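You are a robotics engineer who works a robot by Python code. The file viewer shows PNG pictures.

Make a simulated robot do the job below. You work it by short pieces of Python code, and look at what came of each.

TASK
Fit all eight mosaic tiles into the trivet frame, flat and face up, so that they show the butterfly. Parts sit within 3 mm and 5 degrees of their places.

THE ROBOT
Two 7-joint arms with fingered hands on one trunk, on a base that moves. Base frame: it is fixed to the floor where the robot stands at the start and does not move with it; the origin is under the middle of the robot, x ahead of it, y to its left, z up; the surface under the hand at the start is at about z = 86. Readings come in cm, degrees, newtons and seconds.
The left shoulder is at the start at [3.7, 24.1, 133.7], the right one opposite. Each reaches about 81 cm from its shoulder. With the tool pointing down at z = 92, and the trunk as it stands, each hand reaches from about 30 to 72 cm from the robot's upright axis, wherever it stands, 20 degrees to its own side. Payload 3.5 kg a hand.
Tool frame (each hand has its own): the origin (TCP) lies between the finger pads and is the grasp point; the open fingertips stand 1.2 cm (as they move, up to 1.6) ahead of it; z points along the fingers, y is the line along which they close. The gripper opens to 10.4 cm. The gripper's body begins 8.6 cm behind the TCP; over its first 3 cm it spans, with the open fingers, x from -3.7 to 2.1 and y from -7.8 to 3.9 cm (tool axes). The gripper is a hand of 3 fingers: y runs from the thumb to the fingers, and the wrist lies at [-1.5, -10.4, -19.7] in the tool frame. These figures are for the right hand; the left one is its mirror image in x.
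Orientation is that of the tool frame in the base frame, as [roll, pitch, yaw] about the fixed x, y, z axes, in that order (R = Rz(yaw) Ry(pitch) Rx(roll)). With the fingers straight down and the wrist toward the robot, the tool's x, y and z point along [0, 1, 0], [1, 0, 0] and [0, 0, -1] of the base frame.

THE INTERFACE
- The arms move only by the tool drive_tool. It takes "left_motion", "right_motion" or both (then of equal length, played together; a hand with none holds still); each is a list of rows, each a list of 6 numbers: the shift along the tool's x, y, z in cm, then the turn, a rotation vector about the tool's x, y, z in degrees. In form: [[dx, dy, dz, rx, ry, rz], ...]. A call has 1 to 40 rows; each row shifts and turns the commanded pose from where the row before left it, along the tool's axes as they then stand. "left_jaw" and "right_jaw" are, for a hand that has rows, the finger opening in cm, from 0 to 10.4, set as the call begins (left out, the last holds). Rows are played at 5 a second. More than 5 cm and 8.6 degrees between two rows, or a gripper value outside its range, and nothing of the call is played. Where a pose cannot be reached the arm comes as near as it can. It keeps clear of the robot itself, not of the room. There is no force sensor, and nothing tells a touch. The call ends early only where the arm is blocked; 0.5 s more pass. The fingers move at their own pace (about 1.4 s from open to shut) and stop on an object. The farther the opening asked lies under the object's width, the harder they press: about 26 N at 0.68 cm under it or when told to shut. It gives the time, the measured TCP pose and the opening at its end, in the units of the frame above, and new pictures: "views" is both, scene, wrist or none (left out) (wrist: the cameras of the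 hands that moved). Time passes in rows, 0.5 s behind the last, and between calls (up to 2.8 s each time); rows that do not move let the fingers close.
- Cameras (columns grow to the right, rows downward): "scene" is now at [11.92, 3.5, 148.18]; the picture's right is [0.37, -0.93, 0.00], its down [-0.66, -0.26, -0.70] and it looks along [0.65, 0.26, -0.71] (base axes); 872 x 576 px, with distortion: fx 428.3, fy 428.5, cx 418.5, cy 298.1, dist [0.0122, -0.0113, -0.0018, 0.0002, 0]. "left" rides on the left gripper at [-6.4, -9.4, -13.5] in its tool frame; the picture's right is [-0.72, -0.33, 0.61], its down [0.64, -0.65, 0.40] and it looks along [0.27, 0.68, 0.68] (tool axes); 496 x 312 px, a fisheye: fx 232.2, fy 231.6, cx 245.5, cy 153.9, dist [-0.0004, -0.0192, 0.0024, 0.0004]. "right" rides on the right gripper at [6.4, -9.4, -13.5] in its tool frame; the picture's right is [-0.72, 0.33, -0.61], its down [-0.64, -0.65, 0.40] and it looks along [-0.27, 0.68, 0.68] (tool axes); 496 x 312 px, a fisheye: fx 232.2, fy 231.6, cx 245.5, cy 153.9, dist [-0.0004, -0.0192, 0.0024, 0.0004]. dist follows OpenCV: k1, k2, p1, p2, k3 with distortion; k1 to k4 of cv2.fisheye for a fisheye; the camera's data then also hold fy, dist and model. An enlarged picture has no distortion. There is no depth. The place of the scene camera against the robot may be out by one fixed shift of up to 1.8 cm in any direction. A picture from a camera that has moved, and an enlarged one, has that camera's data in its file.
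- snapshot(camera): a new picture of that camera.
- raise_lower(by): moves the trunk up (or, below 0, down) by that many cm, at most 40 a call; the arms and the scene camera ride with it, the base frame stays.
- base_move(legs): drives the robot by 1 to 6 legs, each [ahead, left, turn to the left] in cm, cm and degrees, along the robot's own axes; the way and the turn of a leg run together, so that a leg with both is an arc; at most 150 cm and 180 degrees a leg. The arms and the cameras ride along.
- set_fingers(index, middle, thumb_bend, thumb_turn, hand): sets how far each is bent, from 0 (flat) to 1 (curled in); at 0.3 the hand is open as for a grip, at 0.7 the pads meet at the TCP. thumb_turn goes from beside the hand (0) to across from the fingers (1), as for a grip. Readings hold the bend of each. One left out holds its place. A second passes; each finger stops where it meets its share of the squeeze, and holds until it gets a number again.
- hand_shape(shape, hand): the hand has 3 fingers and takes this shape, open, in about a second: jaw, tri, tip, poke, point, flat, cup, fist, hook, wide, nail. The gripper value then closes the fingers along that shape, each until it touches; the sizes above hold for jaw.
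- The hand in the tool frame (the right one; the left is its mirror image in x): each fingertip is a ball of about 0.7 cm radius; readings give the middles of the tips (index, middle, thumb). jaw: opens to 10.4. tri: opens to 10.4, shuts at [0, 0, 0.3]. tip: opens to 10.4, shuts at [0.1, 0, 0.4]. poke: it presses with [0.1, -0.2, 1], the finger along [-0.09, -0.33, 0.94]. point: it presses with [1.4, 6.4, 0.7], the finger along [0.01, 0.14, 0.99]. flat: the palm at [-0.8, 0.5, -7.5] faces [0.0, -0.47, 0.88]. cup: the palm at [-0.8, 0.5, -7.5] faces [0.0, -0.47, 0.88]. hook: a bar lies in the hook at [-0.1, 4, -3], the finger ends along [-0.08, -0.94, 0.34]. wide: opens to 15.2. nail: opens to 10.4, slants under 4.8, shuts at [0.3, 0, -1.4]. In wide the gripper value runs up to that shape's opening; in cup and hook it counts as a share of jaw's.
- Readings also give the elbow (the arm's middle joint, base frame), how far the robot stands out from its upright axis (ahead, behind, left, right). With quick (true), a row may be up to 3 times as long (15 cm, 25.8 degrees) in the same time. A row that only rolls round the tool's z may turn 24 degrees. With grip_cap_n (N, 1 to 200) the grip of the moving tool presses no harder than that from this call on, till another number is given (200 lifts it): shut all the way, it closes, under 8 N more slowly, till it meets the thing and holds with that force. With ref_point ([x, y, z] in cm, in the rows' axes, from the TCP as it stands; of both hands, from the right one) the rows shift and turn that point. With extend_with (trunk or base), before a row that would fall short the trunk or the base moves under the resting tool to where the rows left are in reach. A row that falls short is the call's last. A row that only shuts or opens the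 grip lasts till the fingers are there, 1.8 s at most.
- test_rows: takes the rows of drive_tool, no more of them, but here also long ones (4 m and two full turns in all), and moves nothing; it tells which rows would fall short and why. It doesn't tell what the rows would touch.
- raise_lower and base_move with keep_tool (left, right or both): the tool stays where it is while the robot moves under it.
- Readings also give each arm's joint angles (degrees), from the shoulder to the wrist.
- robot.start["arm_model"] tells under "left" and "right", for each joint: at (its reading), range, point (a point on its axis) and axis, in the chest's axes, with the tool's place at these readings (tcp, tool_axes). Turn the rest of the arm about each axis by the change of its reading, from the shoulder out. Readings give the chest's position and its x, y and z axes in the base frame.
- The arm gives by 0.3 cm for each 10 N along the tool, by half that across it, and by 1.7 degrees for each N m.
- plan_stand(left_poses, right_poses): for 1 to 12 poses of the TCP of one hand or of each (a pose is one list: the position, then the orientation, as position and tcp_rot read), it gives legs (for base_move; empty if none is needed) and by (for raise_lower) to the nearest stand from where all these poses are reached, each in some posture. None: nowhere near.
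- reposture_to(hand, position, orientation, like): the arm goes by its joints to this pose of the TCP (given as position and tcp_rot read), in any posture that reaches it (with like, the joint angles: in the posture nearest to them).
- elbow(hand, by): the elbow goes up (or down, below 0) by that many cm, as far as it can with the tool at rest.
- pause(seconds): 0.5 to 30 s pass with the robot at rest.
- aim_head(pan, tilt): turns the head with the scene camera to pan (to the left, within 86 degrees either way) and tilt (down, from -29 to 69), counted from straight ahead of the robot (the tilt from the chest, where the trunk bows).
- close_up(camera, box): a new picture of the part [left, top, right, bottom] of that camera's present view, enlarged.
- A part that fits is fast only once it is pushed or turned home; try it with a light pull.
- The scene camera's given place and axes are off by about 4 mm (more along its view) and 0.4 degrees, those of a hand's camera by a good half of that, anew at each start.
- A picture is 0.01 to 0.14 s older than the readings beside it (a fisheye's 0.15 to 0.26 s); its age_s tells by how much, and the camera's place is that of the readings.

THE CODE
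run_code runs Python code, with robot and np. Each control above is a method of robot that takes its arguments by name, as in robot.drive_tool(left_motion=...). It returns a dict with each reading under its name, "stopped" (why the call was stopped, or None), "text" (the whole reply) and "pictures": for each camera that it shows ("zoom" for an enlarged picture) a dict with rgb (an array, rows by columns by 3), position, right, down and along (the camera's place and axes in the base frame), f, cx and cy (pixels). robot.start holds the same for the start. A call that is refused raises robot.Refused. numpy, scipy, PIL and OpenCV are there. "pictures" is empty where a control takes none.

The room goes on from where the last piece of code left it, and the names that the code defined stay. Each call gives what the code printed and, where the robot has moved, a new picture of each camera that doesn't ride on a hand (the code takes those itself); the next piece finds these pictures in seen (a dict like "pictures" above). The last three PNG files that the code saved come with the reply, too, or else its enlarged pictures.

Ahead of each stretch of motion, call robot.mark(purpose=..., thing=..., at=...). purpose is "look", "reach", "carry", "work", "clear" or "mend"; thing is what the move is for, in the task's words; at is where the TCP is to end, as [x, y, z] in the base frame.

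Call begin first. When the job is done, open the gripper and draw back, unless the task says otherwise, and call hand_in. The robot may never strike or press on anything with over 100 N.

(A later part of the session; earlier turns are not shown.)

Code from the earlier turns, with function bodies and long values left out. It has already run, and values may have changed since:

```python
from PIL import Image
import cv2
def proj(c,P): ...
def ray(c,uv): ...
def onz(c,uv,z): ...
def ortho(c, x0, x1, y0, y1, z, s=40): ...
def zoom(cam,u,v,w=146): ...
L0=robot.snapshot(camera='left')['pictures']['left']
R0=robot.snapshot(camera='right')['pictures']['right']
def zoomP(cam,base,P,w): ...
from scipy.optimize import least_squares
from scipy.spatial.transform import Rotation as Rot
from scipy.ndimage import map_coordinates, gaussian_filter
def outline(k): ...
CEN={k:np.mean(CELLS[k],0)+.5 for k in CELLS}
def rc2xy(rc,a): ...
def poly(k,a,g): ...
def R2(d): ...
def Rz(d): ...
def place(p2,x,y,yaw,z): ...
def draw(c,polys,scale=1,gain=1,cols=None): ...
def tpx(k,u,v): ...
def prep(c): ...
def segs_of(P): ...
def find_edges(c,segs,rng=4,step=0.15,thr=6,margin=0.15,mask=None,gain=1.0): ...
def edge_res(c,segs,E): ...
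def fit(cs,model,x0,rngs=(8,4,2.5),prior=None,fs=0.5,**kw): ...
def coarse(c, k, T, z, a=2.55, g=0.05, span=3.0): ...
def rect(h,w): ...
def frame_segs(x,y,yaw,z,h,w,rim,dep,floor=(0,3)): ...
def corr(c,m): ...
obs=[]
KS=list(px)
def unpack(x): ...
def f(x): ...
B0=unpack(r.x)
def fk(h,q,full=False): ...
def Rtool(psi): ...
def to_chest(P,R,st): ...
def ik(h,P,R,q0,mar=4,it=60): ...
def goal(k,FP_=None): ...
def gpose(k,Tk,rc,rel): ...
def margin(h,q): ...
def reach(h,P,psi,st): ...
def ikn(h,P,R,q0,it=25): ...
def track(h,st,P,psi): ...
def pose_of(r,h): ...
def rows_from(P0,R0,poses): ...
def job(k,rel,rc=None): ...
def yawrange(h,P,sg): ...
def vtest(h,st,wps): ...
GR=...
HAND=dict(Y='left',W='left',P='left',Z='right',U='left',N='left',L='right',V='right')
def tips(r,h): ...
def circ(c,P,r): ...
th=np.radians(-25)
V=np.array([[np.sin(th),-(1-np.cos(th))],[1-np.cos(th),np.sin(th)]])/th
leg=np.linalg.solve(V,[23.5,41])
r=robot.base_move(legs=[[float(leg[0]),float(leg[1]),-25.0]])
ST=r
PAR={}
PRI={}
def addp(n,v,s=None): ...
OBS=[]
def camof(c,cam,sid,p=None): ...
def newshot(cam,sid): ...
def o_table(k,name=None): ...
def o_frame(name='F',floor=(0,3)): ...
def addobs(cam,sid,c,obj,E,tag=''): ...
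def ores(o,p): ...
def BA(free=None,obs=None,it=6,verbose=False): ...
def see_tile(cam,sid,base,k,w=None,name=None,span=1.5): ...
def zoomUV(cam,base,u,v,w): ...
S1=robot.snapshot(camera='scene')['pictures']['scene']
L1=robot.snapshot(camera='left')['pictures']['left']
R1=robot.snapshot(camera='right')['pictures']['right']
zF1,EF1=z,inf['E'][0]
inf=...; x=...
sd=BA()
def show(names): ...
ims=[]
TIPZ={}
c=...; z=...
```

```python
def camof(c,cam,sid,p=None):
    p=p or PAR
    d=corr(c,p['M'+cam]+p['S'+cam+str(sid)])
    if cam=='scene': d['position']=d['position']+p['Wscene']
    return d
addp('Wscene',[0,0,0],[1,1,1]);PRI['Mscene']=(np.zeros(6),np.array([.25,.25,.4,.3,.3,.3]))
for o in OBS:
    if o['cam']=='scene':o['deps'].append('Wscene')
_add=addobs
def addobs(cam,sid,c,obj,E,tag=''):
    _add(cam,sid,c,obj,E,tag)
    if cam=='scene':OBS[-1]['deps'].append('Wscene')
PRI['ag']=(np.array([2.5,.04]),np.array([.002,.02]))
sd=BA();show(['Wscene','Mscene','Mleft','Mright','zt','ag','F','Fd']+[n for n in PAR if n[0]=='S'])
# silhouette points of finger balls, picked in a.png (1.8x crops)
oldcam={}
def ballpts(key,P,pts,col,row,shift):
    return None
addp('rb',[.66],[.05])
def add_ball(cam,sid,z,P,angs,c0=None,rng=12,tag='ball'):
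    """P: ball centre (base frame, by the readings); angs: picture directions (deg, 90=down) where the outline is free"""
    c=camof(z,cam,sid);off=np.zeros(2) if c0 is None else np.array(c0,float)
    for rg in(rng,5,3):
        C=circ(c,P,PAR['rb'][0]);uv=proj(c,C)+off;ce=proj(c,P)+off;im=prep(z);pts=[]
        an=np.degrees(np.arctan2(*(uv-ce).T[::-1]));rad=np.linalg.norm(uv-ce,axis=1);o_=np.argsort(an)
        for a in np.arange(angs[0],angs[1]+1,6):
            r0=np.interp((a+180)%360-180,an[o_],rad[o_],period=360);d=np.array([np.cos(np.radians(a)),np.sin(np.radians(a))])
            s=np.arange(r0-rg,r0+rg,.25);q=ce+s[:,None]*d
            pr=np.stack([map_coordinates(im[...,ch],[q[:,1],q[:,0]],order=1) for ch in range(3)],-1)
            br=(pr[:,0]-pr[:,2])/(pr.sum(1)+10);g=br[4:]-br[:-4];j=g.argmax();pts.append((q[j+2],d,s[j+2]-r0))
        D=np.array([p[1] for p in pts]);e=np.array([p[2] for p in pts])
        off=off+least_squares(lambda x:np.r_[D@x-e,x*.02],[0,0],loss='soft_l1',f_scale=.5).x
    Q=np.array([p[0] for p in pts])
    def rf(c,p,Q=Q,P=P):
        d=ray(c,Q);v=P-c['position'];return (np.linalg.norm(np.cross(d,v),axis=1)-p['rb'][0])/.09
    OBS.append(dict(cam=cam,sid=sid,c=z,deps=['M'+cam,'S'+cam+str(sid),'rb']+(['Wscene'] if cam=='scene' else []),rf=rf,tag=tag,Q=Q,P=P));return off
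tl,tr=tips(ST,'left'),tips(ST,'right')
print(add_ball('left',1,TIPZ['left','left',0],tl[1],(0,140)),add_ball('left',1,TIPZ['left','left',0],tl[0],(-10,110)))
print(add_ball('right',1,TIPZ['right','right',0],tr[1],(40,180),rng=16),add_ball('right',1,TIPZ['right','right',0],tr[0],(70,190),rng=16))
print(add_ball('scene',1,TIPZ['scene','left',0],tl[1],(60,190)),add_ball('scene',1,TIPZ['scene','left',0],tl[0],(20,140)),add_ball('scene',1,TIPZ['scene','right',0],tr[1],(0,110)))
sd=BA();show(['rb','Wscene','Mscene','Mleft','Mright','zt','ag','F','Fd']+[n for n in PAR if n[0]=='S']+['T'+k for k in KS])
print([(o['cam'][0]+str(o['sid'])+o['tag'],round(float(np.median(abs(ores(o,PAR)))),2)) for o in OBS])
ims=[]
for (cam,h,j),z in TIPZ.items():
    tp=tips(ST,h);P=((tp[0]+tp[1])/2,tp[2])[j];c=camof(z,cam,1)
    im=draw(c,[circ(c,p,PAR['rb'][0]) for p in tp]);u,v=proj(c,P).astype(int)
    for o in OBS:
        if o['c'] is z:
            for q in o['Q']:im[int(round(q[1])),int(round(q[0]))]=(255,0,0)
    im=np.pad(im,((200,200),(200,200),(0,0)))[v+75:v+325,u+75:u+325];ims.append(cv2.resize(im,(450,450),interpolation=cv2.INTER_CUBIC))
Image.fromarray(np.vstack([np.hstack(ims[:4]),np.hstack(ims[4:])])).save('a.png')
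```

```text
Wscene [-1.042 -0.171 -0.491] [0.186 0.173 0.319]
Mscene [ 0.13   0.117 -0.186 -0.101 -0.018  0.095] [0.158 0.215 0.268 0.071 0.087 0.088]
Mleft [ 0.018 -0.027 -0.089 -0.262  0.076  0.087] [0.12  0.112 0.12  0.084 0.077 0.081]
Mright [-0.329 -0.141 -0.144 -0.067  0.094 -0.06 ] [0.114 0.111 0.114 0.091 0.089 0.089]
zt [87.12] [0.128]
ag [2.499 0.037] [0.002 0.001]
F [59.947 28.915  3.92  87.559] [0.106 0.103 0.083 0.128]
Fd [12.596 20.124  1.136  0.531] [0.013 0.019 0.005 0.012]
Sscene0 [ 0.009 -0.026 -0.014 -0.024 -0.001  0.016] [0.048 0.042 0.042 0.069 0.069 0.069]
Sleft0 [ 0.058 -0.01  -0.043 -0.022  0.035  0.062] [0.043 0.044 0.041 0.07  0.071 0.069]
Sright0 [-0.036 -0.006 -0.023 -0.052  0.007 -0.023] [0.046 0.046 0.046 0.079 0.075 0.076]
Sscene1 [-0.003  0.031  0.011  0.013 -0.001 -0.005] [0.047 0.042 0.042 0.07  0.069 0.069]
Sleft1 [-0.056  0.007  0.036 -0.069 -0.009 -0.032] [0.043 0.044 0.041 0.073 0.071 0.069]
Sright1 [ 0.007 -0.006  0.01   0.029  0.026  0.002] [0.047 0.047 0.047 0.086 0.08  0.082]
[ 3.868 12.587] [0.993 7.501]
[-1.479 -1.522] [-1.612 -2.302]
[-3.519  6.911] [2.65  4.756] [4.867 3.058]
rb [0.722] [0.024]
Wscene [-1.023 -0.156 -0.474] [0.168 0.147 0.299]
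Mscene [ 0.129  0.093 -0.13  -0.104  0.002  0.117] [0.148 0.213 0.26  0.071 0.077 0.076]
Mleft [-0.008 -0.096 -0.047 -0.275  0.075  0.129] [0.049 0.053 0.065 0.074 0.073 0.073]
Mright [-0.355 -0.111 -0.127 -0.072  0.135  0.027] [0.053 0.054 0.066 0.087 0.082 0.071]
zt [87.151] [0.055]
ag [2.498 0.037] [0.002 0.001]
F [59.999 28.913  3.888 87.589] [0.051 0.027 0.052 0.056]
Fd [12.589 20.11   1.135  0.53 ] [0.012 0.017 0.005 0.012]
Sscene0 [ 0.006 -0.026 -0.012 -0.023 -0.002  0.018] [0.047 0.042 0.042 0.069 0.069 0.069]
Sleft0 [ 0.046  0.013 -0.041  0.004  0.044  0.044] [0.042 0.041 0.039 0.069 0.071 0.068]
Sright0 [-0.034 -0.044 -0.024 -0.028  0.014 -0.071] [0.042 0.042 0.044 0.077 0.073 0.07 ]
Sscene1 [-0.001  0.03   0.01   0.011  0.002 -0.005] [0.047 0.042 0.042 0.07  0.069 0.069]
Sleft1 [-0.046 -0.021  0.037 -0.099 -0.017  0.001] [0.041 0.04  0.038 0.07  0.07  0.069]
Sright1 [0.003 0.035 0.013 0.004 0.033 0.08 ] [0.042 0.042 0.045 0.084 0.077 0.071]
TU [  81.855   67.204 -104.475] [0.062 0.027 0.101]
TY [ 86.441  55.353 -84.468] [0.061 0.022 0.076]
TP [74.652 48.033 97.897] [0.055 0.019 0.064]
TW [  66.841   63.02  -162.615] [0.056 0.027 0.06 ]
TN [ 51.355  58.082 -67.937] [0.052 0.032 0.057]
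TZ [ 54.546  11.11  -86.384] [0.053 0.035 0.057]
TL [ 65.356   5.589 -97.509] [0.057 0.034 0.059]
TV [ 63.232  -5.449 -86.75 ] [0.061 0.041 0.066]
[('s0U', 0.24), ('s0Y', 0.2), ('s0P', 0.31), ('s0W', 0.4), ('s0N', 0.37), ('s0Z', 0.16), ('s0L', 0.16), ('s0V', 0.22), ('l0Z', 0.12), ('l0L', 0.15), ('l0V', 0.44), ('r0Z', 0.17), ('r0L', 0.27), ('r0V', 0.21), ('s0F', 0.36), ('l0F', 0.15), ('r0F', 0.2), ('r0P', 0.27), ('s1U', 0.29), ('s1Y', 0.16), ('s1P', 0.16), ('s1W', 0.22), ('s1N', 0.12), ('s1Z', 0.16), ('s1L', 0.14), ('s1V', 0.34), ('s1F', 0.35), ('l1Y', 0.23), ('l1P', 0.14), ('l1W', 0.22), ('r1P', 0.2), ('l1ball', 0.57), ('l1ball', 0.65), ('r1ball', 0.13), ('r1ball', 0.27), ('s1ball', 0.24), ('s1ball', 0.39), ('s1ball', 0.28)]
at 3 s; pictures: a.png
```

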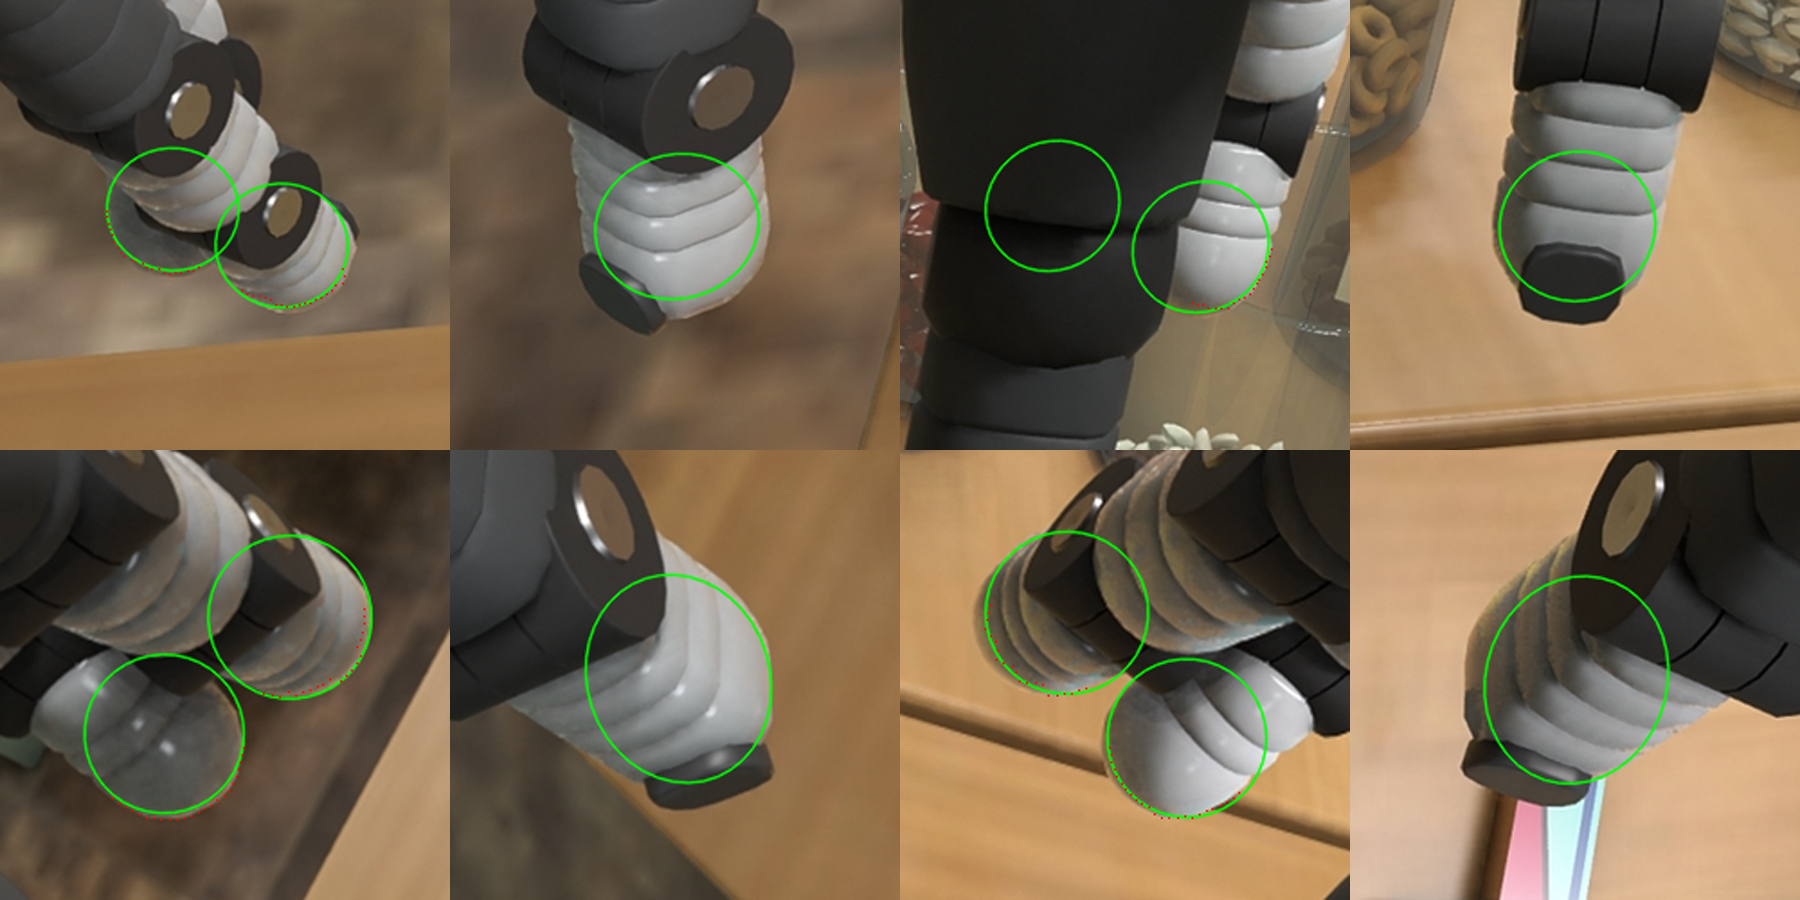

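```python
A=2.5;SID=[1]
def split(R):
    y=R[:,1];psi=np.degrees(np.arctan2(y[1],y[0]));return psi,Rot.from_matrix(Rtool(psi).T@R).as_rotvec()
def curve(P0,R0,P1,R1,h0=0,h1=0,dpsi=None,n=None,vmax=4.4,wmax=8.2,turn=(0,1),mid=None):
    p0,t0=split(R0);p1,t1=split(R1);d=(p1-p0+180)%360-180
    if dpsi is not None:d+=360*round((dpsi-d)/360)
    C=[P0,P0+[0,0,h0]]+([np.array(mid,float)] if mid is not None else [])+[P1+[0,0,h1],P1]
    if h0==0 and h1==0 and mid is None:C=[P0,P1]
    s=np.linspace(0,1,400);from scipy.special import comb
    m=len(C)-1;Pp=sum(comb(m,i)*(s**i*(1-s)**(m-i))[:,None]*C[i] for i in range(m+1))
    u=np.clip((s-turn[0])/(turn[1]-turn[0]),0,1);u=.5*u+.5*u*u*(3-2*u)
    dl=np.maximum(np.linalg.norm(np.diff(Pp,axis=0),axis=1)/vmax,np.hypot(d,np.degrees(np.linalg.norm(t1-t0)))*np.diff(u)/wmax);L=np.r_[0,np.cumsum(dl+1e-9)]
    N=int(np.ceil(L[-1]+1.5)) if n is None else n;N=max(N,2)
    v=np.ones(N);v[0]=.5;v[-1]=.35
    if N>3:v[-2]=.7
    ss=np.interp(np.cumsum(v)/v.sum()*L[-1],L,s);out=[]
    for x in ss:
        w=np.interp(x,s,u);out.append((np.array([np.interp(x,s,Pp[:,i]) for i in range(3)]),Rtool(p0+d*w)@Rot.from_rotvec(t0+(t1-t0)*w).as_matrix()))
    return out
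def play(mv,jaw={},test=True,**kw):
    global ST
    rows={h:rows_from(*pose_of(ST,h),ps) for h,ps in mv.items()};n=max(map(len,rows.values()))
    args={h+'_motion':r+[[0.]*6]*(n-len(r)) for h,r in rows.items()}
    if test:
        t=robot.test_rows(**args)['text']
        if 'would fall short: row' in t:print('NOT PLAYED',t);return None
    r=robot.drive_tool(**args,**{h+'_jaw':float(j) for h,j in jaw.items()},**kw);ST={**ST,**r};SID[0]+=1
    for h,ps in mv.items():
        P,R=pose_of(ST,h);print(h,n,'rows; stopped',r['stopped'],'pos',P,'err',P-ps[-1][0],np.degrees(Rot.from_matrix(R@ps[-1][1].T).as_rotvec()),'w',ST[h+'_width'],ST[h+'_fingertips'],ST[h+'_joint angles'],'chest z',ST['chest position'][2])
    return r
def snap(cam): return robot.snapshot(camera=cam)['pictures'][cam]
def grasp_pose(k,tipz,depth=.14,Tk=None,ytilt=1.0):
    """tipz: z of index, middle, thumb tips in the tool frame when they touch; the tips' middles go `depth` under the tile's top"""
    h=HAND[k];rc,rel=GR[k];Tk=PAR['T'+k] if Tk is None else Tk;w=WID[k];sx=1 if h=='right' else -1
    tp=np.array([[.58*sx,w/2+.7,tipz[0]],[-1.1*sx,w/2+.7,tipz[1]],[0,-w/2-.78,tipz[2]]])
    ry=(tp[0,2]-tp[1,2])/(tp[0,0]-tp[1,0])*ytilt
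    z2=tp[:,2]-ry*tp[:,0];rx=-(z2[:2].mean()-z2[2])/(tp[0,1]-tp[2,1])
    R=Rtool(Tk[2]+rel)@Rot.from_rotvec([rx,ry,0]).as_matrix()
    g=np.r_[Tk[:2]+R2(Tk[2])@(rc2xy(rc,A)-rc2xy(CEN[k],A)),PAR['zt'][0]-depth]
    return g-R@np.array([0,0,(z2[:2].mean()+z2[2])/2]),R
WID=dict(Y=9.92,W=4.92,P=7.42,Z=7.42,U=4.92,N=4.92,L=2.42,V=7.42)
GR['Y']=((2.0,.5+.1),0)   # left hand: the finger pair's middle lies 0.25 cm to the tool's +x (puzzle left)
GY=grasp_pose('Y',[.36,.48,.27],.16,ytilt=.6);print(GY[0],Rot.from_matrix(GY[1]).as_euler('xyz',degrees=True))
T={k:PAR['T'+k] for k in KS};FP=PAR['F'][:3]
P0,R0_=pose_of(ST,'left')
print(robot.test_rows(left_motion=rows_from(P0,R0_,[(GY[0]+[0,0,3],GY[1]),GY,(GY[0]+[0,0,6],GY[1]),(np.array([61.,37.5,92]),Rtool(4)),(np.array([61.,37.5,88]),Rtool(4))]))['text'])
robot.mark(purpose='reach',thing='mosaic tile Y',at=GY[0].round(1).tolist())
play({'left':curve(P0,R0_,GY[0]+[0,0,2.6],GY[1],0,8)})
Lc=snap('left');Image.fromarray(Lc['rgb']).resize((1488,936),Image.LANCZOS).save('w.png')
```

```text
[86.699 55.131 87.33 ] [179.302  -2.455   5.547]
every row is in reach
left fingertips at the last pose, as now bent (base frame): [[66.8, 37.4, 87.7], [66.8, 39.1, 87.6], [55.1, 37.2, 87.8]]
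left 9 rows; stopped None pos [86.49 55.3  89.91] err [-0.209  0.169 -0.02 ] [ 0.102 -0.035 -0.243] w 10.37 [[-0.57, 5.8, 0.31], [1.1, 5.92, 0.43], [0.02, -5.92, 0.2]] [37.7, 35.9, -13.9, 48.1, 74.7, -73.3, -82.7] chest z 133.76
at 5 s; pictures: scene, w.png
```

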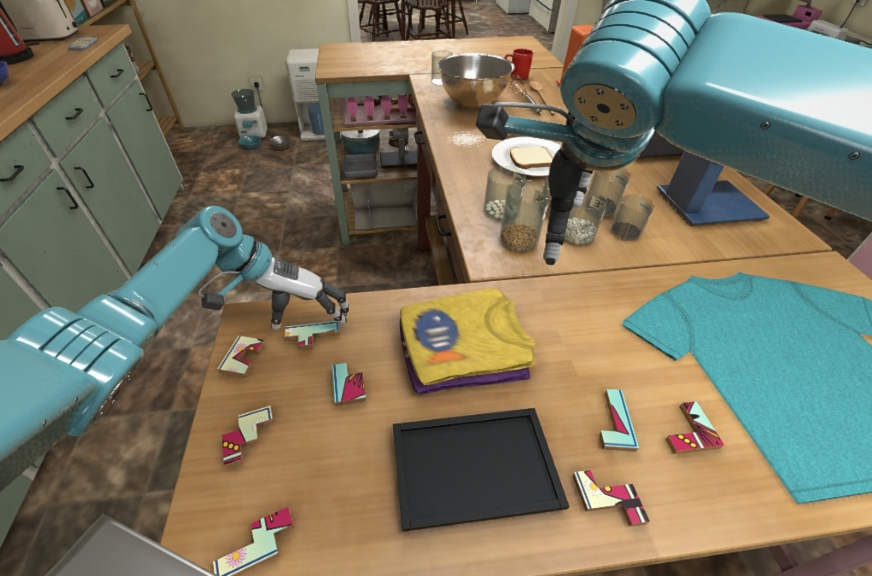

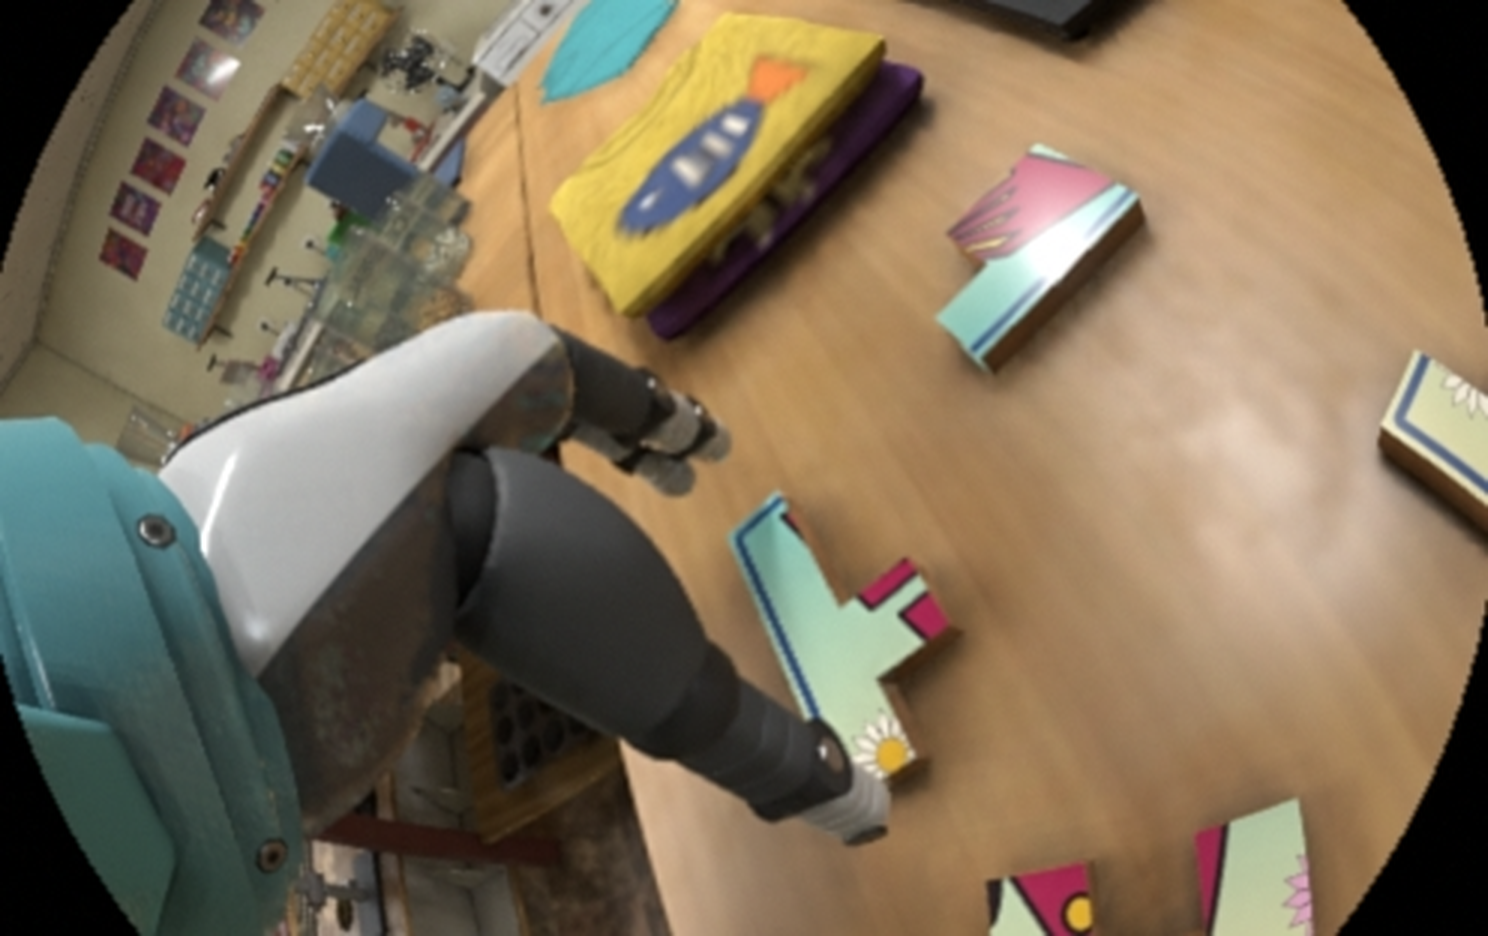

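```python
def camR(c):
    U,_,Vt=np.linalg.svd(np.c_[c['right'],c['down'],c['along']]);return U@Vt
MOUNT={}
for h,cs in(('left',(L0,)),('right',(R0,))):
    P,R=pose_of(robot.start,h);MOUNT[h]=(R.T@(cs[0]['position']-P),R.T@camR(cs[0]));print(h,MOUNT[h])
def tcp_from(c,h):
    R=camR(c)@MOUNT[h][1].T;return c['position']-R@MOUNT[h][0],R
print(tcp_from(L1,'left')[0],Rot.from_matrix(tcp_from(L1,'left')[1]).as_euler('xyz',degrees=True))
r=robot.snapshot(camera='left');print(r['text']);Lc=r['pictures']['left']
for c in(Lc,):
    P,R=tcp_from(c,'left');print(P,Rot.from_matrix(R).as_euler('xyz',degrees=True),ST['left_position'],ST['left_tcp_rot'])
sid=SID[0]
for k in 'YP':
    z,c,x,inf=see_tile('left',sid,Lc,k,span=.6);print(k,x,PAR['T'+k],inf['n'],inf['inl'],inf['med']);addobs('left',sid,z,o_table(k),inf['E'][0],k)
    Image.fromarray(draw(c,[place(poly(k,*PAR['ag']),*x)],2)).save(k+'.png')
Sc=snap('scene');print(Sc['position'],S1['position'],Sc['along'],S1['along'])
z=zoomUV('scene',Sc,310,320,146);newshot('scene',sid);c=camof(z,'scene',1)
tp=P+np.array(ST['left_fingertips'])@R.T
Image.fromarray(draw(c,[circ(c,p,.72) for p in tp]+[place(poly('Y',*PAR['ag']),*PAR['TY'],PAR['zt'][0])],2)).save('s.png')
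```

```text
left (array([ -6.53 ,  -9.364, -13.484]), array([[-0.72 ,  0.64 ,  0.267],
       [-0.325, -0.652,  0.685],
       [ 0.613,  0.406,  0.678]]))
right (array([  6.42,  -9.4 , -13.5 ]), array([[-0.719, -0.642, -0.268],
       [ 0.328, -0.652,  0.684],
       [-0.613,  0.404,  0.679]]))
[ 68.395  59.326 110.129] [-179.928   -0.042   64.994]
taken
[86.616 55.419 89.937] [179.46   -2.449   5.32 ] [86.49, 55.3, 89.91] [179.4, -2.5, 5.3]
Y [ 86.681  55.442 -85.097  86.778] [ 86.441  55.353 -84.468] 162 160 0.15
P [74.796 48.213 97.186 86.658] [74.652 48.033 97.897] 150 143 0.14
[ 35.63  38.61 148.21] [ 35.46  38.51 148.2 ] [ 0.7   -0.038 -0.713] [ 0.701 -0.038 -0.713]
at 5 s; pictures: Y.png, P.png, s.png
```

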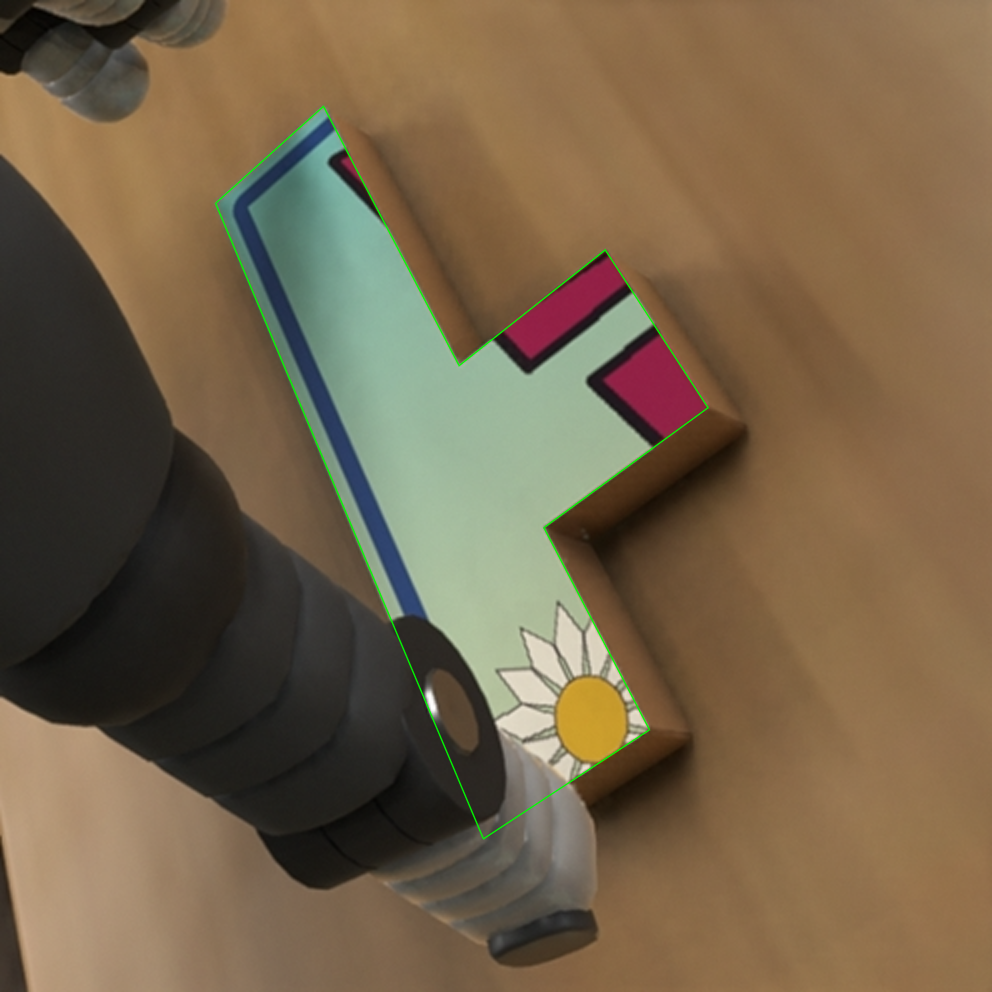

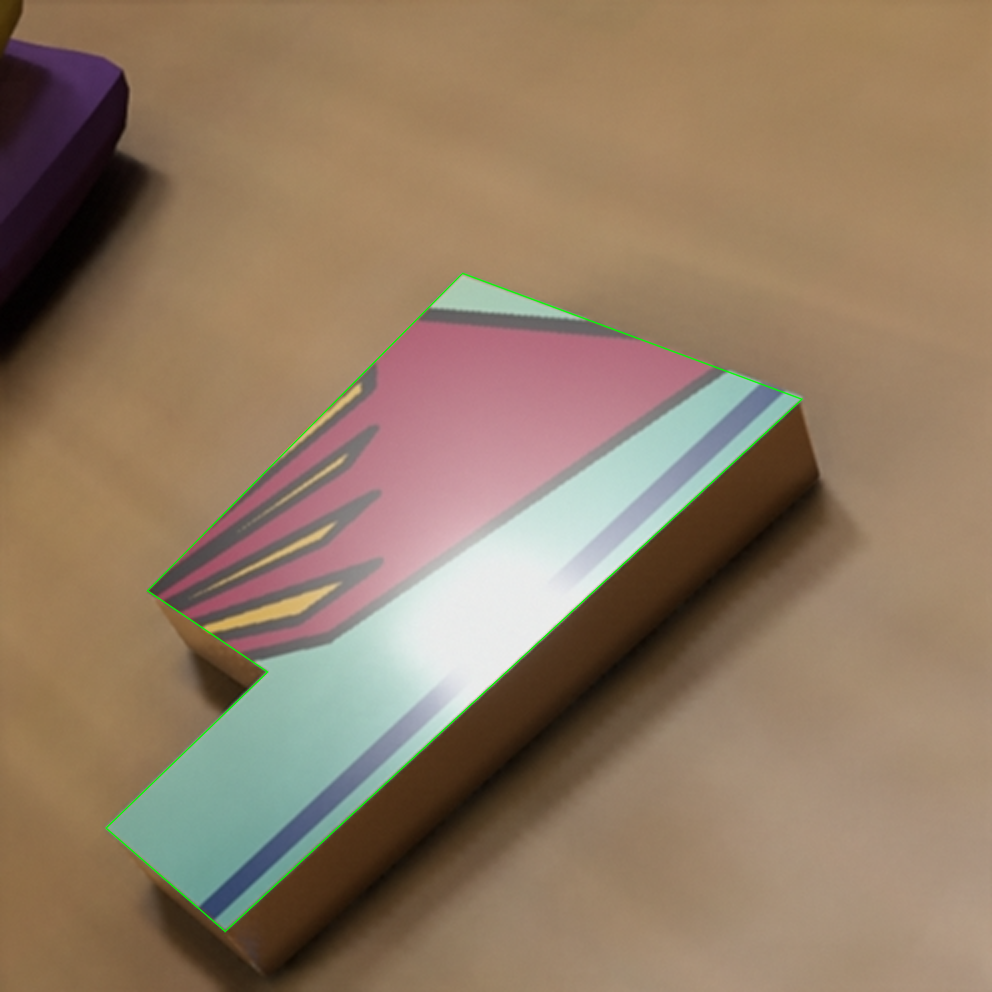

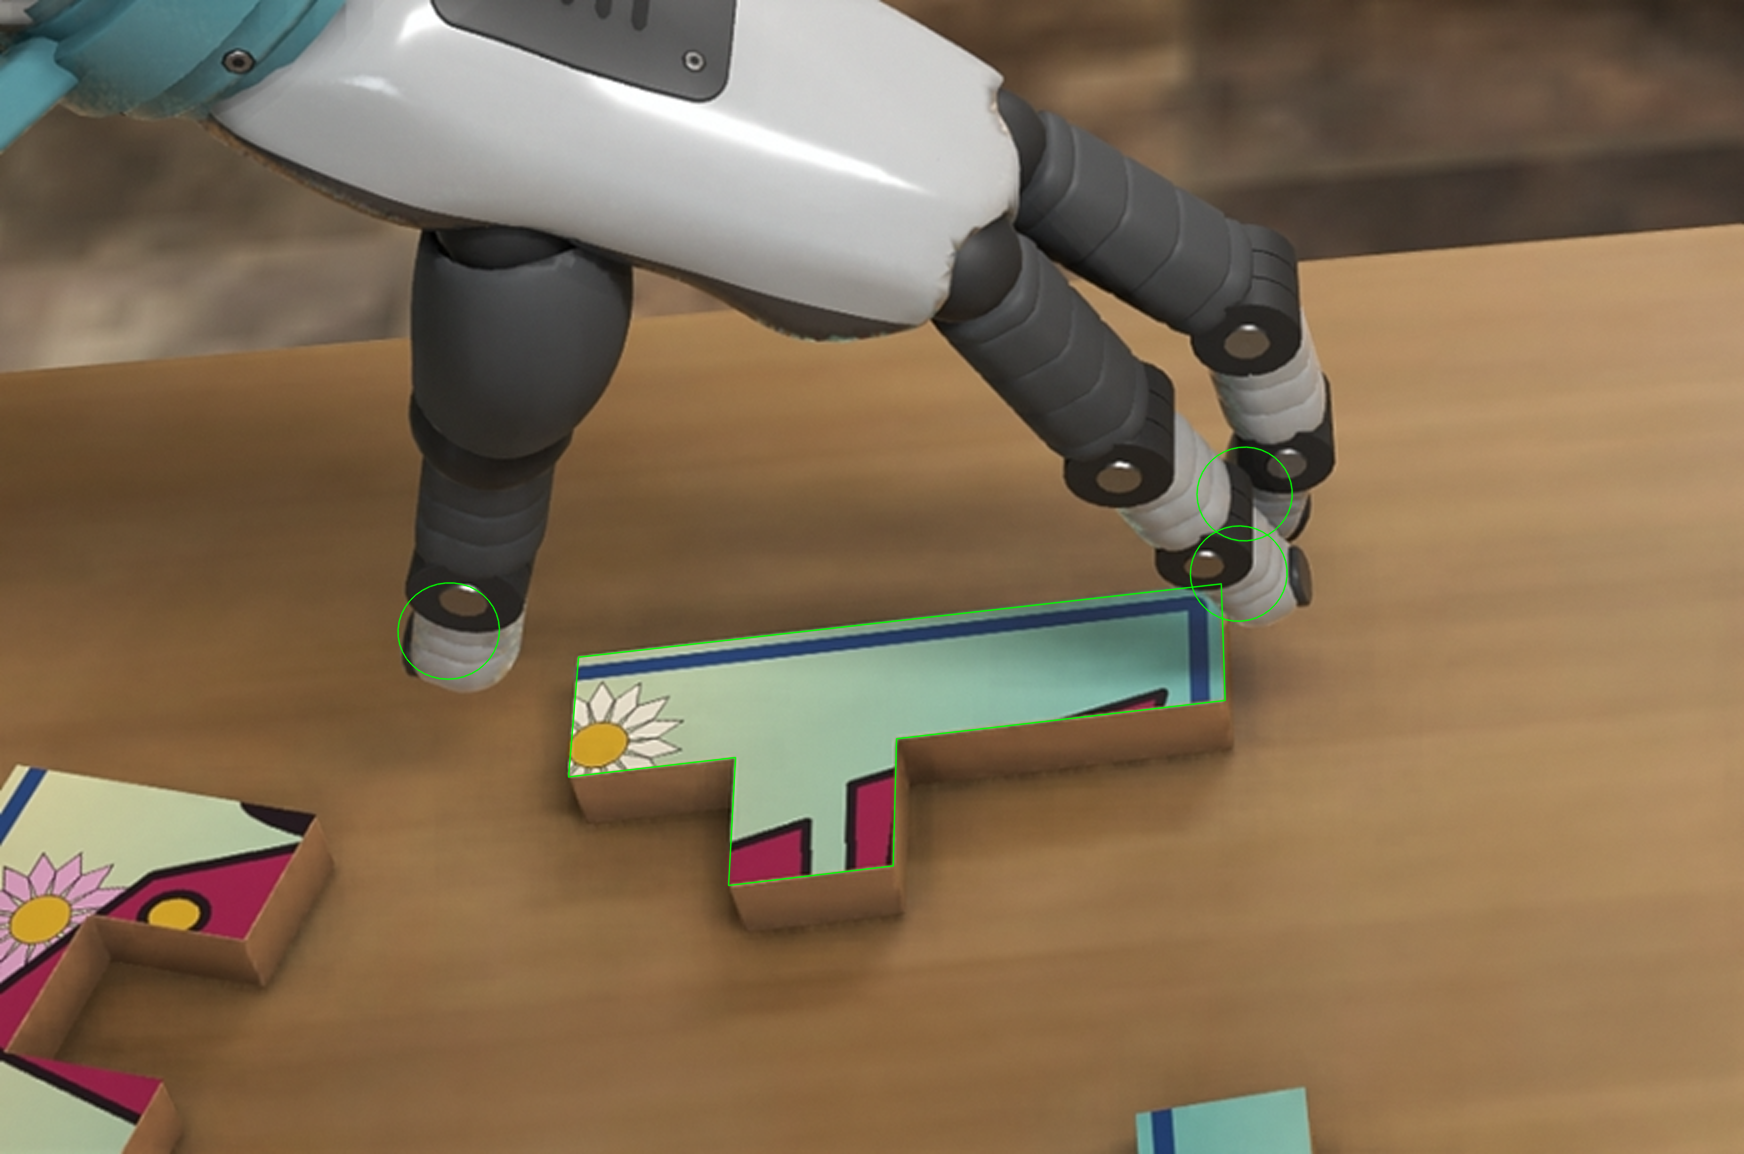

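```python
Mx=np.diag([-1,1,1.]);Rr=(MOUNT['right'][1]+Mx@MOUNT['left'][1]@Mx)/2;U_,_,V_=np.linalg.svd(Rr);Rr=U_@V_
MOUNT={'right':(np.array([6.42,-9.39,-13.5]),Rr),'left':(np.array([-6.42,-9.39,-13.5]),Mx@Rr@Mx)}
HB={('left',0):L0,('right',0):R0,('left',1):L1,('right',1):R1,('left',sid):Lc}
def hand_pose(h,sid,p=None):
    p=p or PAR;return tcp_from(corr(HB[h,sid],p['S'+h+str(sid)]),h)
def newshot(cam,sid):
    n='S'+cam+str(sid)
    if n not in PAR:addp(n,np.zeros(6),[.07]*3+[.1]*3 if cam=='scene' else [.2]*3+[.35]*3)
for n in PRI:
    if n.startswith(('Sleft','Sright')):PRI[n]=(np.zeros(6),np.array([.2]*3+[.35]*3))
OBS[:]=[o for o in OBS if o['tag']!='ball']
addp('rb',[.68,.78],[.04,.05])
def add_ball(cam,sid,z,h,hs,j,tip,angs,rng=12,off=(0,0),sig=.08,mode='col'):
    tip=np.array(tip,float);c=camof(z,cam,sid);Ph,Rh=hand_pose(h,hs);P=Ph+Rh@tip;off=np.array(off,float);jj=int(j==2)
    for rg in(rng,6,4):
        C=circ(c,P,PAR['rb'][jj]);uv=proj(c,C)+off;ce=proj(c,P)+off;im=prep(z);pts=[]
        an=np.degrees(np.arctan2(*(uv-ce).T[::-1]));rad=np.linalg.norm(uv-ce,axis=1);o_=np.argsort(an)
        for a in np.linspace(angs[0],angs[1],14):
            r0=np.interp((a+180)%360-180,an[o_],rad[o_],period=360);d=np.array([np.cos(np.radians(a)),np.sin(np.radians(a))])
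            s=np.arange(r0-rg,r0+rg,.25);q=ce+s[:,None]*d
            pr=np.stack([map_coordinates(im[...,ch],[q[:,1],q[:,0]],order=1) for ch in range(3)],-1)
            br=(pr[:,0]-pr[:,2])/(pr.sum(1)+10) if mode=='col' else -pr.sum(1);g=br[4:]-br[:-4];i=g.argmax();pts.append((q[i+2],d,s[i+2]-r0))
        D=np.array([p[1] for p in pts]);e=np.array([p[2] for p in pts])
        off=off+least_squares(lambda x:np.r_[D@x-e,x*.02],[0,0],loss='soft_l1',f_scale=.5).x
    Q=np.array([p[0] for p in pts])
    def rf(c,p):
        Ph,Rh=hand_pose(h,hs,p);d=ray(c,Q);v=Ph+Rh@tip-c['position'];return (np.linalg.norm(np.cross(d,v),axis=1)-p['rb'][jj])/sig
    deps=list(dict.fromkeys(['M'+cam,'S'+cam+str(sid),'rb','S'+h+str(hs)]+(['Wscene'] if cam=='scene' else [])))
    OBS.append(dict(cam=cam,sid=sid,c=z,deps=deps,rf=rf,tag='ball',Q=Q,h=h,hs=hs,tip=tip,jj=jj));return off
tl,tr=np.array(ST['left_fingertips']),np.array(ST['right_fingertips'])
add_ball('right',1,TIPZ['right','right',0],'right',1,1,tr[1],(40,180));add_ball('right',1,TIPZ['right','right',0],'right',1,0,tr[0],(70,190))
add_ball('scene',1,TIPZ['scene','left',0],'left',1,1,tl[1],(60,190));add_ball('scene',1,TIPZ['scene','left',0],'left',1,0,tl[0],(20,140));add_ball('scene',1,TIPZ['scene','right',0],'right',1,1,tr[1],(0,80))
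zs=z;x,inf=fit([camof(zs,'scene',sid)],lambda x:segs_of(place(poly('Y',*PAR['ag']),*x,PAR['zt'][0])),PAR['TY'],rngs=(5,3,2));addobs('scene',sid,zs,o_table('Y'),inf['E'][0],'Y')
for k in 'UP':
    z,c,x,inf=see_tile('scene',sid,Sc,k,span=.5);addobs('scene',sid,z,o_table(k),inf['E'][0],k)
add_ball('scene',sid,zs,'left',sid,0,tl[0],(60,170),off=(9,2));add_ball('scene',sid,zs,'left',sid,2,tl[2],(0,120),off=(9,4))
Ph,Rh=hand_pose('left',sid)
za=zoomUV('left',Lc,*proj(camof(Lc,'left',sid),Ph+Rh@tl[:2].mean(0)),83);zb=zoomUV('left',Lc,*proj(camof(Lc,'left',sid),Ph+Rh@tl[2]),83)
add_ball('left',sid,za,'left',sid,1,tl[1],(0,140));add_ball('left',sid,za,'left',sid,0,tl[0],(-10,110));add_ball('left',sid,zb,'left',sid,2,tl[2],(-50,20),rng=14)
sd=BA();show(['rb','Wscene','Mscene','Mleft','Mright','zt','ag','F','Fd']+[n for n in PAR if n[0]=='S']+['TY'])
def showballs(os):
    ims=[]
    for o in os:
        c=camof(o['c'],o['cam'],o['sid']);Ph,Rh=hand_pose(o['h'],o['hs']);P=Ph+Rh@o['tip']
        im=draw(c,[circ(c,P,PAR['rb'][o['jj']])]);u,v=proj(c,P).astype(int)
        for q in o['Q']:im[int(round(q[1])),int(round(q[0]))]=(255,0,0)
        im=np.pad(im,((200,200),(200,200),(0,0)))[v+115:v+285,u+115:u+285];ims.append(cv2.resize(im,(340,340),interpolation=cv2.INTER_CUBIC))
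    while len(ims)%5:ims.append(ims[0]*0)
    Image.fromarray(np.vstack([np.hstack(ims[i:i+5]) for i in range(0,len(ims),5)])).save('a.png')
showballs([o for o in OBS if o['tag']=='ball'])
Ph,Rh=hand_pose('left',sid);print(Ph,Rot.from_matrix(Rh).as_euler('xyz',degrees=True))
print([(o['cam'][0]+str(o['sid'])+o['tag'],round(float(np.median(abs(ores(o,PAR)))),2)) for o in OBS])
```

```text
rb [0.75 0.8 ] [0.02  0.026]
Wscene [-1.032 -0.174 -0.497] [0.206 0.17  0.312]
Mscene [ 0.057  0.131 -0.219 -0.121  0.012  0.126] [0.163 0.216 0.271 0.06  0.092 0.092]
Mleft [ 0.054  0.035 -0.274 -0.229  0.1   -0.028] [0.047 0.05  0.038 0.121 0.119 0.124]
Mright [-0.288 -0.019 -0.08  -0.028 -0.032  0.001] [0.057 0.057 0.128 0.134 0.134 0.142]
zt [87.086] [0.104]
ag [2.5   0.036] [0.002 0.001]
F [59.923 28.955  3.88  87.526] [0.103 0.097 0.107 0.104]
Fd [12.602 20.134  1.137  0.532] [0.013 0.019 0.005 0.012]
Sscene0 [ 0.009 -0.015 -0.012 -0.01  -0.014  0.016] [0.048 0.041 0.04  0.058 0.058 0.057]
Sleft0 [ 0.051  0.006  0.107 -0.033 -0.039  0.195] [0.109 0.111 0.104 0.128 0.126 0.133]
Sright0 [-0.142 -0.106 -0.126 -0.099  0.164 -0.052] [0.112 0.107 0.132 0.148 0.141 0.15 ]
Sscene1 [ 0.011  0.027  0.015  0.014 -0.008 -0.006] [0.039 0.037 0.034 0.058 0.058 0.057]
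Sleft1 [-0.18   0.058  0.235 -0.023  0.073  0.036] [0.099 0.103 0.105 0.132 0.124 0.134]
Sright1 [-0.004  0.017  0.082  0.052 -0.03   0.094] [0.116 0.123 0.153 0.194 0.211 0.162]
Sleft2 [-0.044 -0.423 -0.047 -0.129 -0.241 -0.557] [0.107 0.106 0.108 0.135 0.125 0.132]
Sscene2 [-0.017 -0.007 -0.006 -0.018  0.023  0.004] [0.04  0.041 0.037 0.06  0.061 0.058]
TY [ 86.395  55.422 -84.435] [0.108 0.11  0.11 ]
[86.315 55.108 90.16 ] [179.153  -2.212   5.912]
[('s0U', 0.22), ('s0Y', 0.2), ('s0P', 0.32), ('s0W', 0.42), ('s0N', 0.4), ('s0Z', 0.16), ('s0L', 0.15), ('s0V', 0.24), ('l0Z', 0.16), ('l0L', 0.17), ('l0V', 0.41), ('r0Z', 0.21), ('r0L', 0.26), ('r0V', 0.2), ('s0F', 0.32), ('l0F', 0.12), ('r0F', 0.21), ('r0P', 0.22), ('s1U', 0.28), ('s1Y', 0.23), ('s1P', 0.2), ('s1W', 0.16), ('s1N', 0.11), ('s1Z', 0.16), ('s1L', 0.15), ('s1V', 0.34), ('s1F', 0.39), ('l1Y', 0.2), ('l1P', 0.1), ('l1W', 0.17), ('r1P', 0.17), ('l2Y', 0.12), ('l2P', 0.18), ('r1ball', 0.27), ('r1ball', 0.31), ('s1ball', 0.31), ('s1ball', 0.38), ('s1ball', 0.07), ('s2Y', 0.24), ('s2U', 0.21), ('s2P', 0.14), ('s2ball', 1.51), ('s2ball', 0.68), ('l2ball', 0.65), ('l2ball', 0.68), ('l2ball', 0.34)]
at 5 s; pictures: a.png
```

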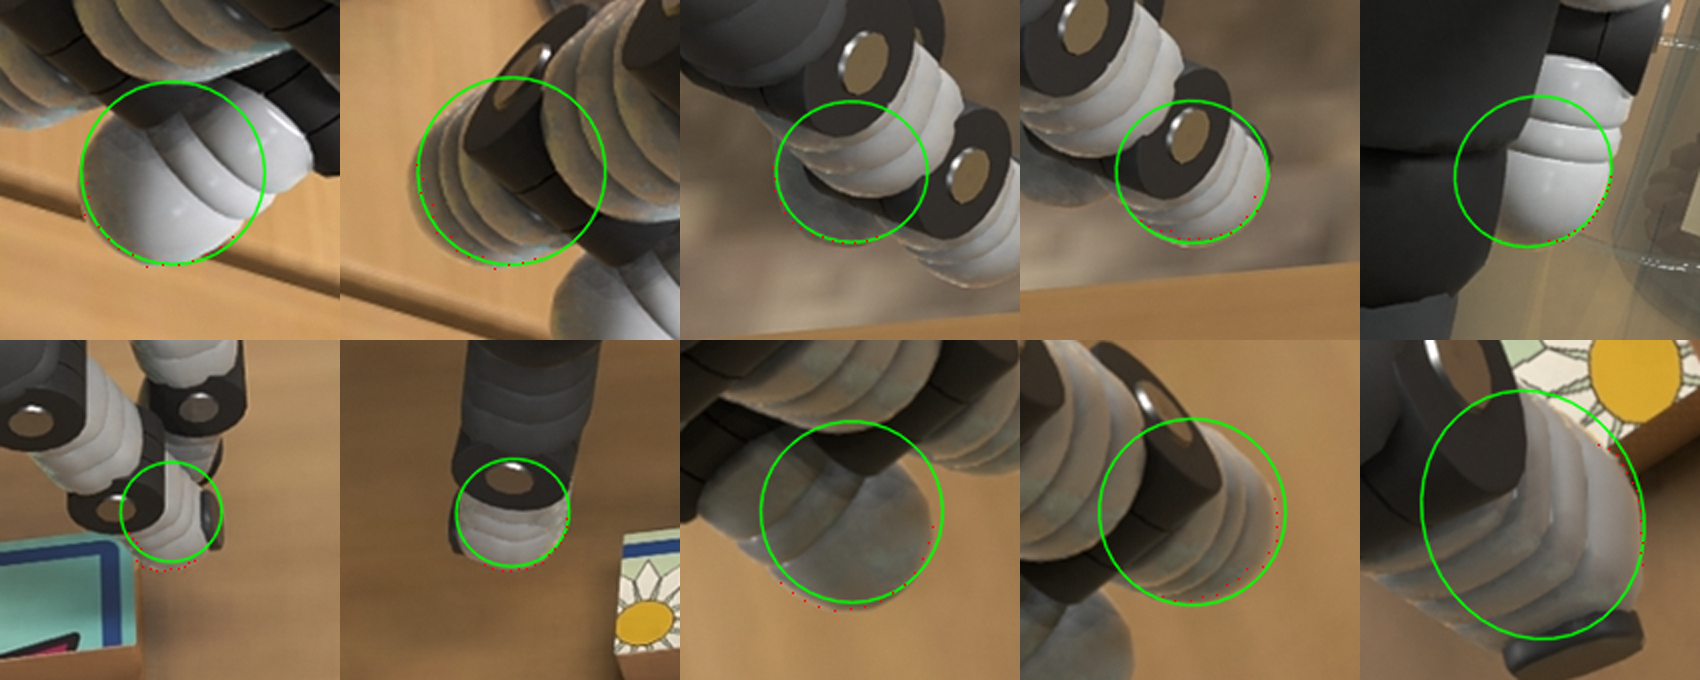

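```python
CUR={}
def play(mv,jaw={},test=True,pre=0,**kw):
    """mv: hand -> (start pose as truly estimated, list of poses)"""
    global ST
    rows={h:[[0.]*6]*pre+rows_from(*p0,ps) for h,(p0,ps) in mv.items()};n=max(map(len,rows.values()))
    args={h+'_motion':r+[[0.]*6]*(n-len(r)) for h,r in rows.items()}
    if test:
        t=robot.test_rows(**args)['text']
        if 'would fall short: row' in t:print('NOT PLAYED',t);return None
    r=robot.drive_tool(**args,**{h+'_jaw':float(j) for h,j in jaw.items()},**kw);ST={**ST,**r};SID[0]+=1
    for h,(p0,ps) in mv.items():
        P,R=pose_of(ST,h);CUR[h]=ps[-1] if ps else p0
        print(h,n,'rows; stopped',r['stopped'],'read',P,'read-aim',P-CUR[h][0],np.degrees(Rot.from_matrix(R@CUR[h][1].T).as_rotvec()),'w',ST[h+'_width'],ST[h+'_fingertips'],ST[h+'_joint angles'],'chest z',ST['chest position'][2])
    return r
def go(h,p0,p1,**kw): return {h:(p0,curve(*p0,*p1,**kw))}
def eul(R): return Rot.from_matrix(R).as_euler('xyz',degrees=True)
def hshot(h):
    sid=SID[0];c=snap(h);HB[h,sid]=c;newshot(h,sid);return sid,c
GY=grasp_pose('Y',[.36,.48,.27],.18,ytilt=.6);p0=hand_pose('left',sid);print(GY[0]-p0[0])
play(go('left',p0,GY,n=4))
```

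```text
[ 0.338  0.092 -2.915]
left 4 rows; stopped None read [87.23 55.42 87.03] read-aim [ 0.577  0.22  -0.215] [ 0.083  0.164 -0.176] w 10.38 [[-0.63, 5.93, 0.29], [1.1, 5.92, 0.43], [0.02, -5.92, 0.2]] [42.2, 32.5, -14.5, 35.1, 74.2, -70.4, -91.2] chest z 133.76
at 6 s; pictures: scene
```

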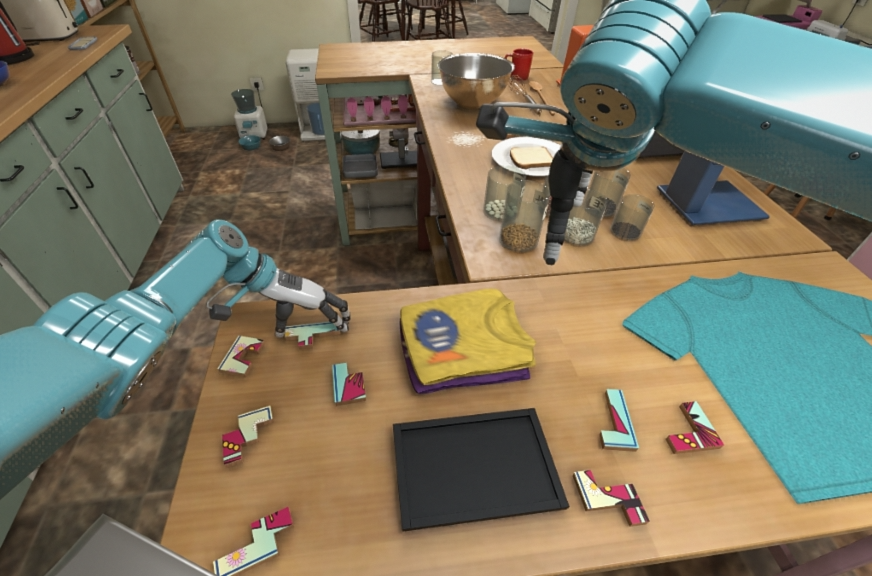

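```python
def locate(h,ks,span=.6,add=True):
    """true hand pose from tiles that lie on the table, seen by its camera"""
    sid,c=hshot(h);n='S'+h+str(sid)
    prev=[s for (hh,s) in HB if hh==h and s<sid]
    if prev and np.linalg.norm(HB[h,max(prev)]['position']-c['position'])<8:PAR[n][:]=PAR['S'+h+str(max(prev))]
    new=[]
    for k in ks:
        z,cc,x,inf=see_tile(h,sid,c,k,span=span);print(' ',k,x,inf['n'],inf['inl'],inf['med']);addobs(h,sid,z,o_table(k),inf['E'][0],k);new.append(OBS[-1])
    BA([n],new);p=hand_pose(h,sid);print(' true',p[0],eul(p[1]),'S',PAR[n],'minus aim',p[0]-CUR[h][0] if h in CUR else '',np.degrees(Rot.from_matrix(p[1]@CUR[h][1].T).as_rotvec()) if h in CUR else '')
    return sid,p,new
sid,p0,new=locate('left','YP')
tp=p0[0]+np.array(ST['left_fingertips'])@p0[1].T;print(tp,PAR['zt'])
c=camof(new[0]['c'],'left',sid);Image.fromarray(draw(c,[circ(c,p,.72) for p in tp]+[place(poly('Y',*PAR['ag']),*PAR['TY'],PAR['zt'][0])],2)).save('Y.png')
Sc=snap('scene');z=zoomUV('scene',Sc,310,325,100);newshot('scene',sid);c=camof(z,'scene',sid)
Image.fromarray(draw(c,[circ(c,p,.72) for p in tp]+[place(poly('Y',*PAR['ag']),*PAR['TY'],PAR['zt'][0])],2)).save('s.png')
```

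```text
Y [ 86.418  55.26  -83.756  87.298] 151 148 0.16
  P [74.695 47.854 98.772 87.41 ] 150 145 0.23
 true [86.869 55.227 87.117] [179.342  -2.546   5.436] S [ 0.129 -0.193 -0.014  0.049 -0.049  0.052] minus aim [ 0.216  0.027 -0.128] [ 0.049 -0.086 -0.143]
[[86.814 49.262 86.867]
 [88.54  49.435 86.804]
 [86.34  61.121 86.85 ]] [87.086]
at 6 s; pictures: Y.png, s.png
```

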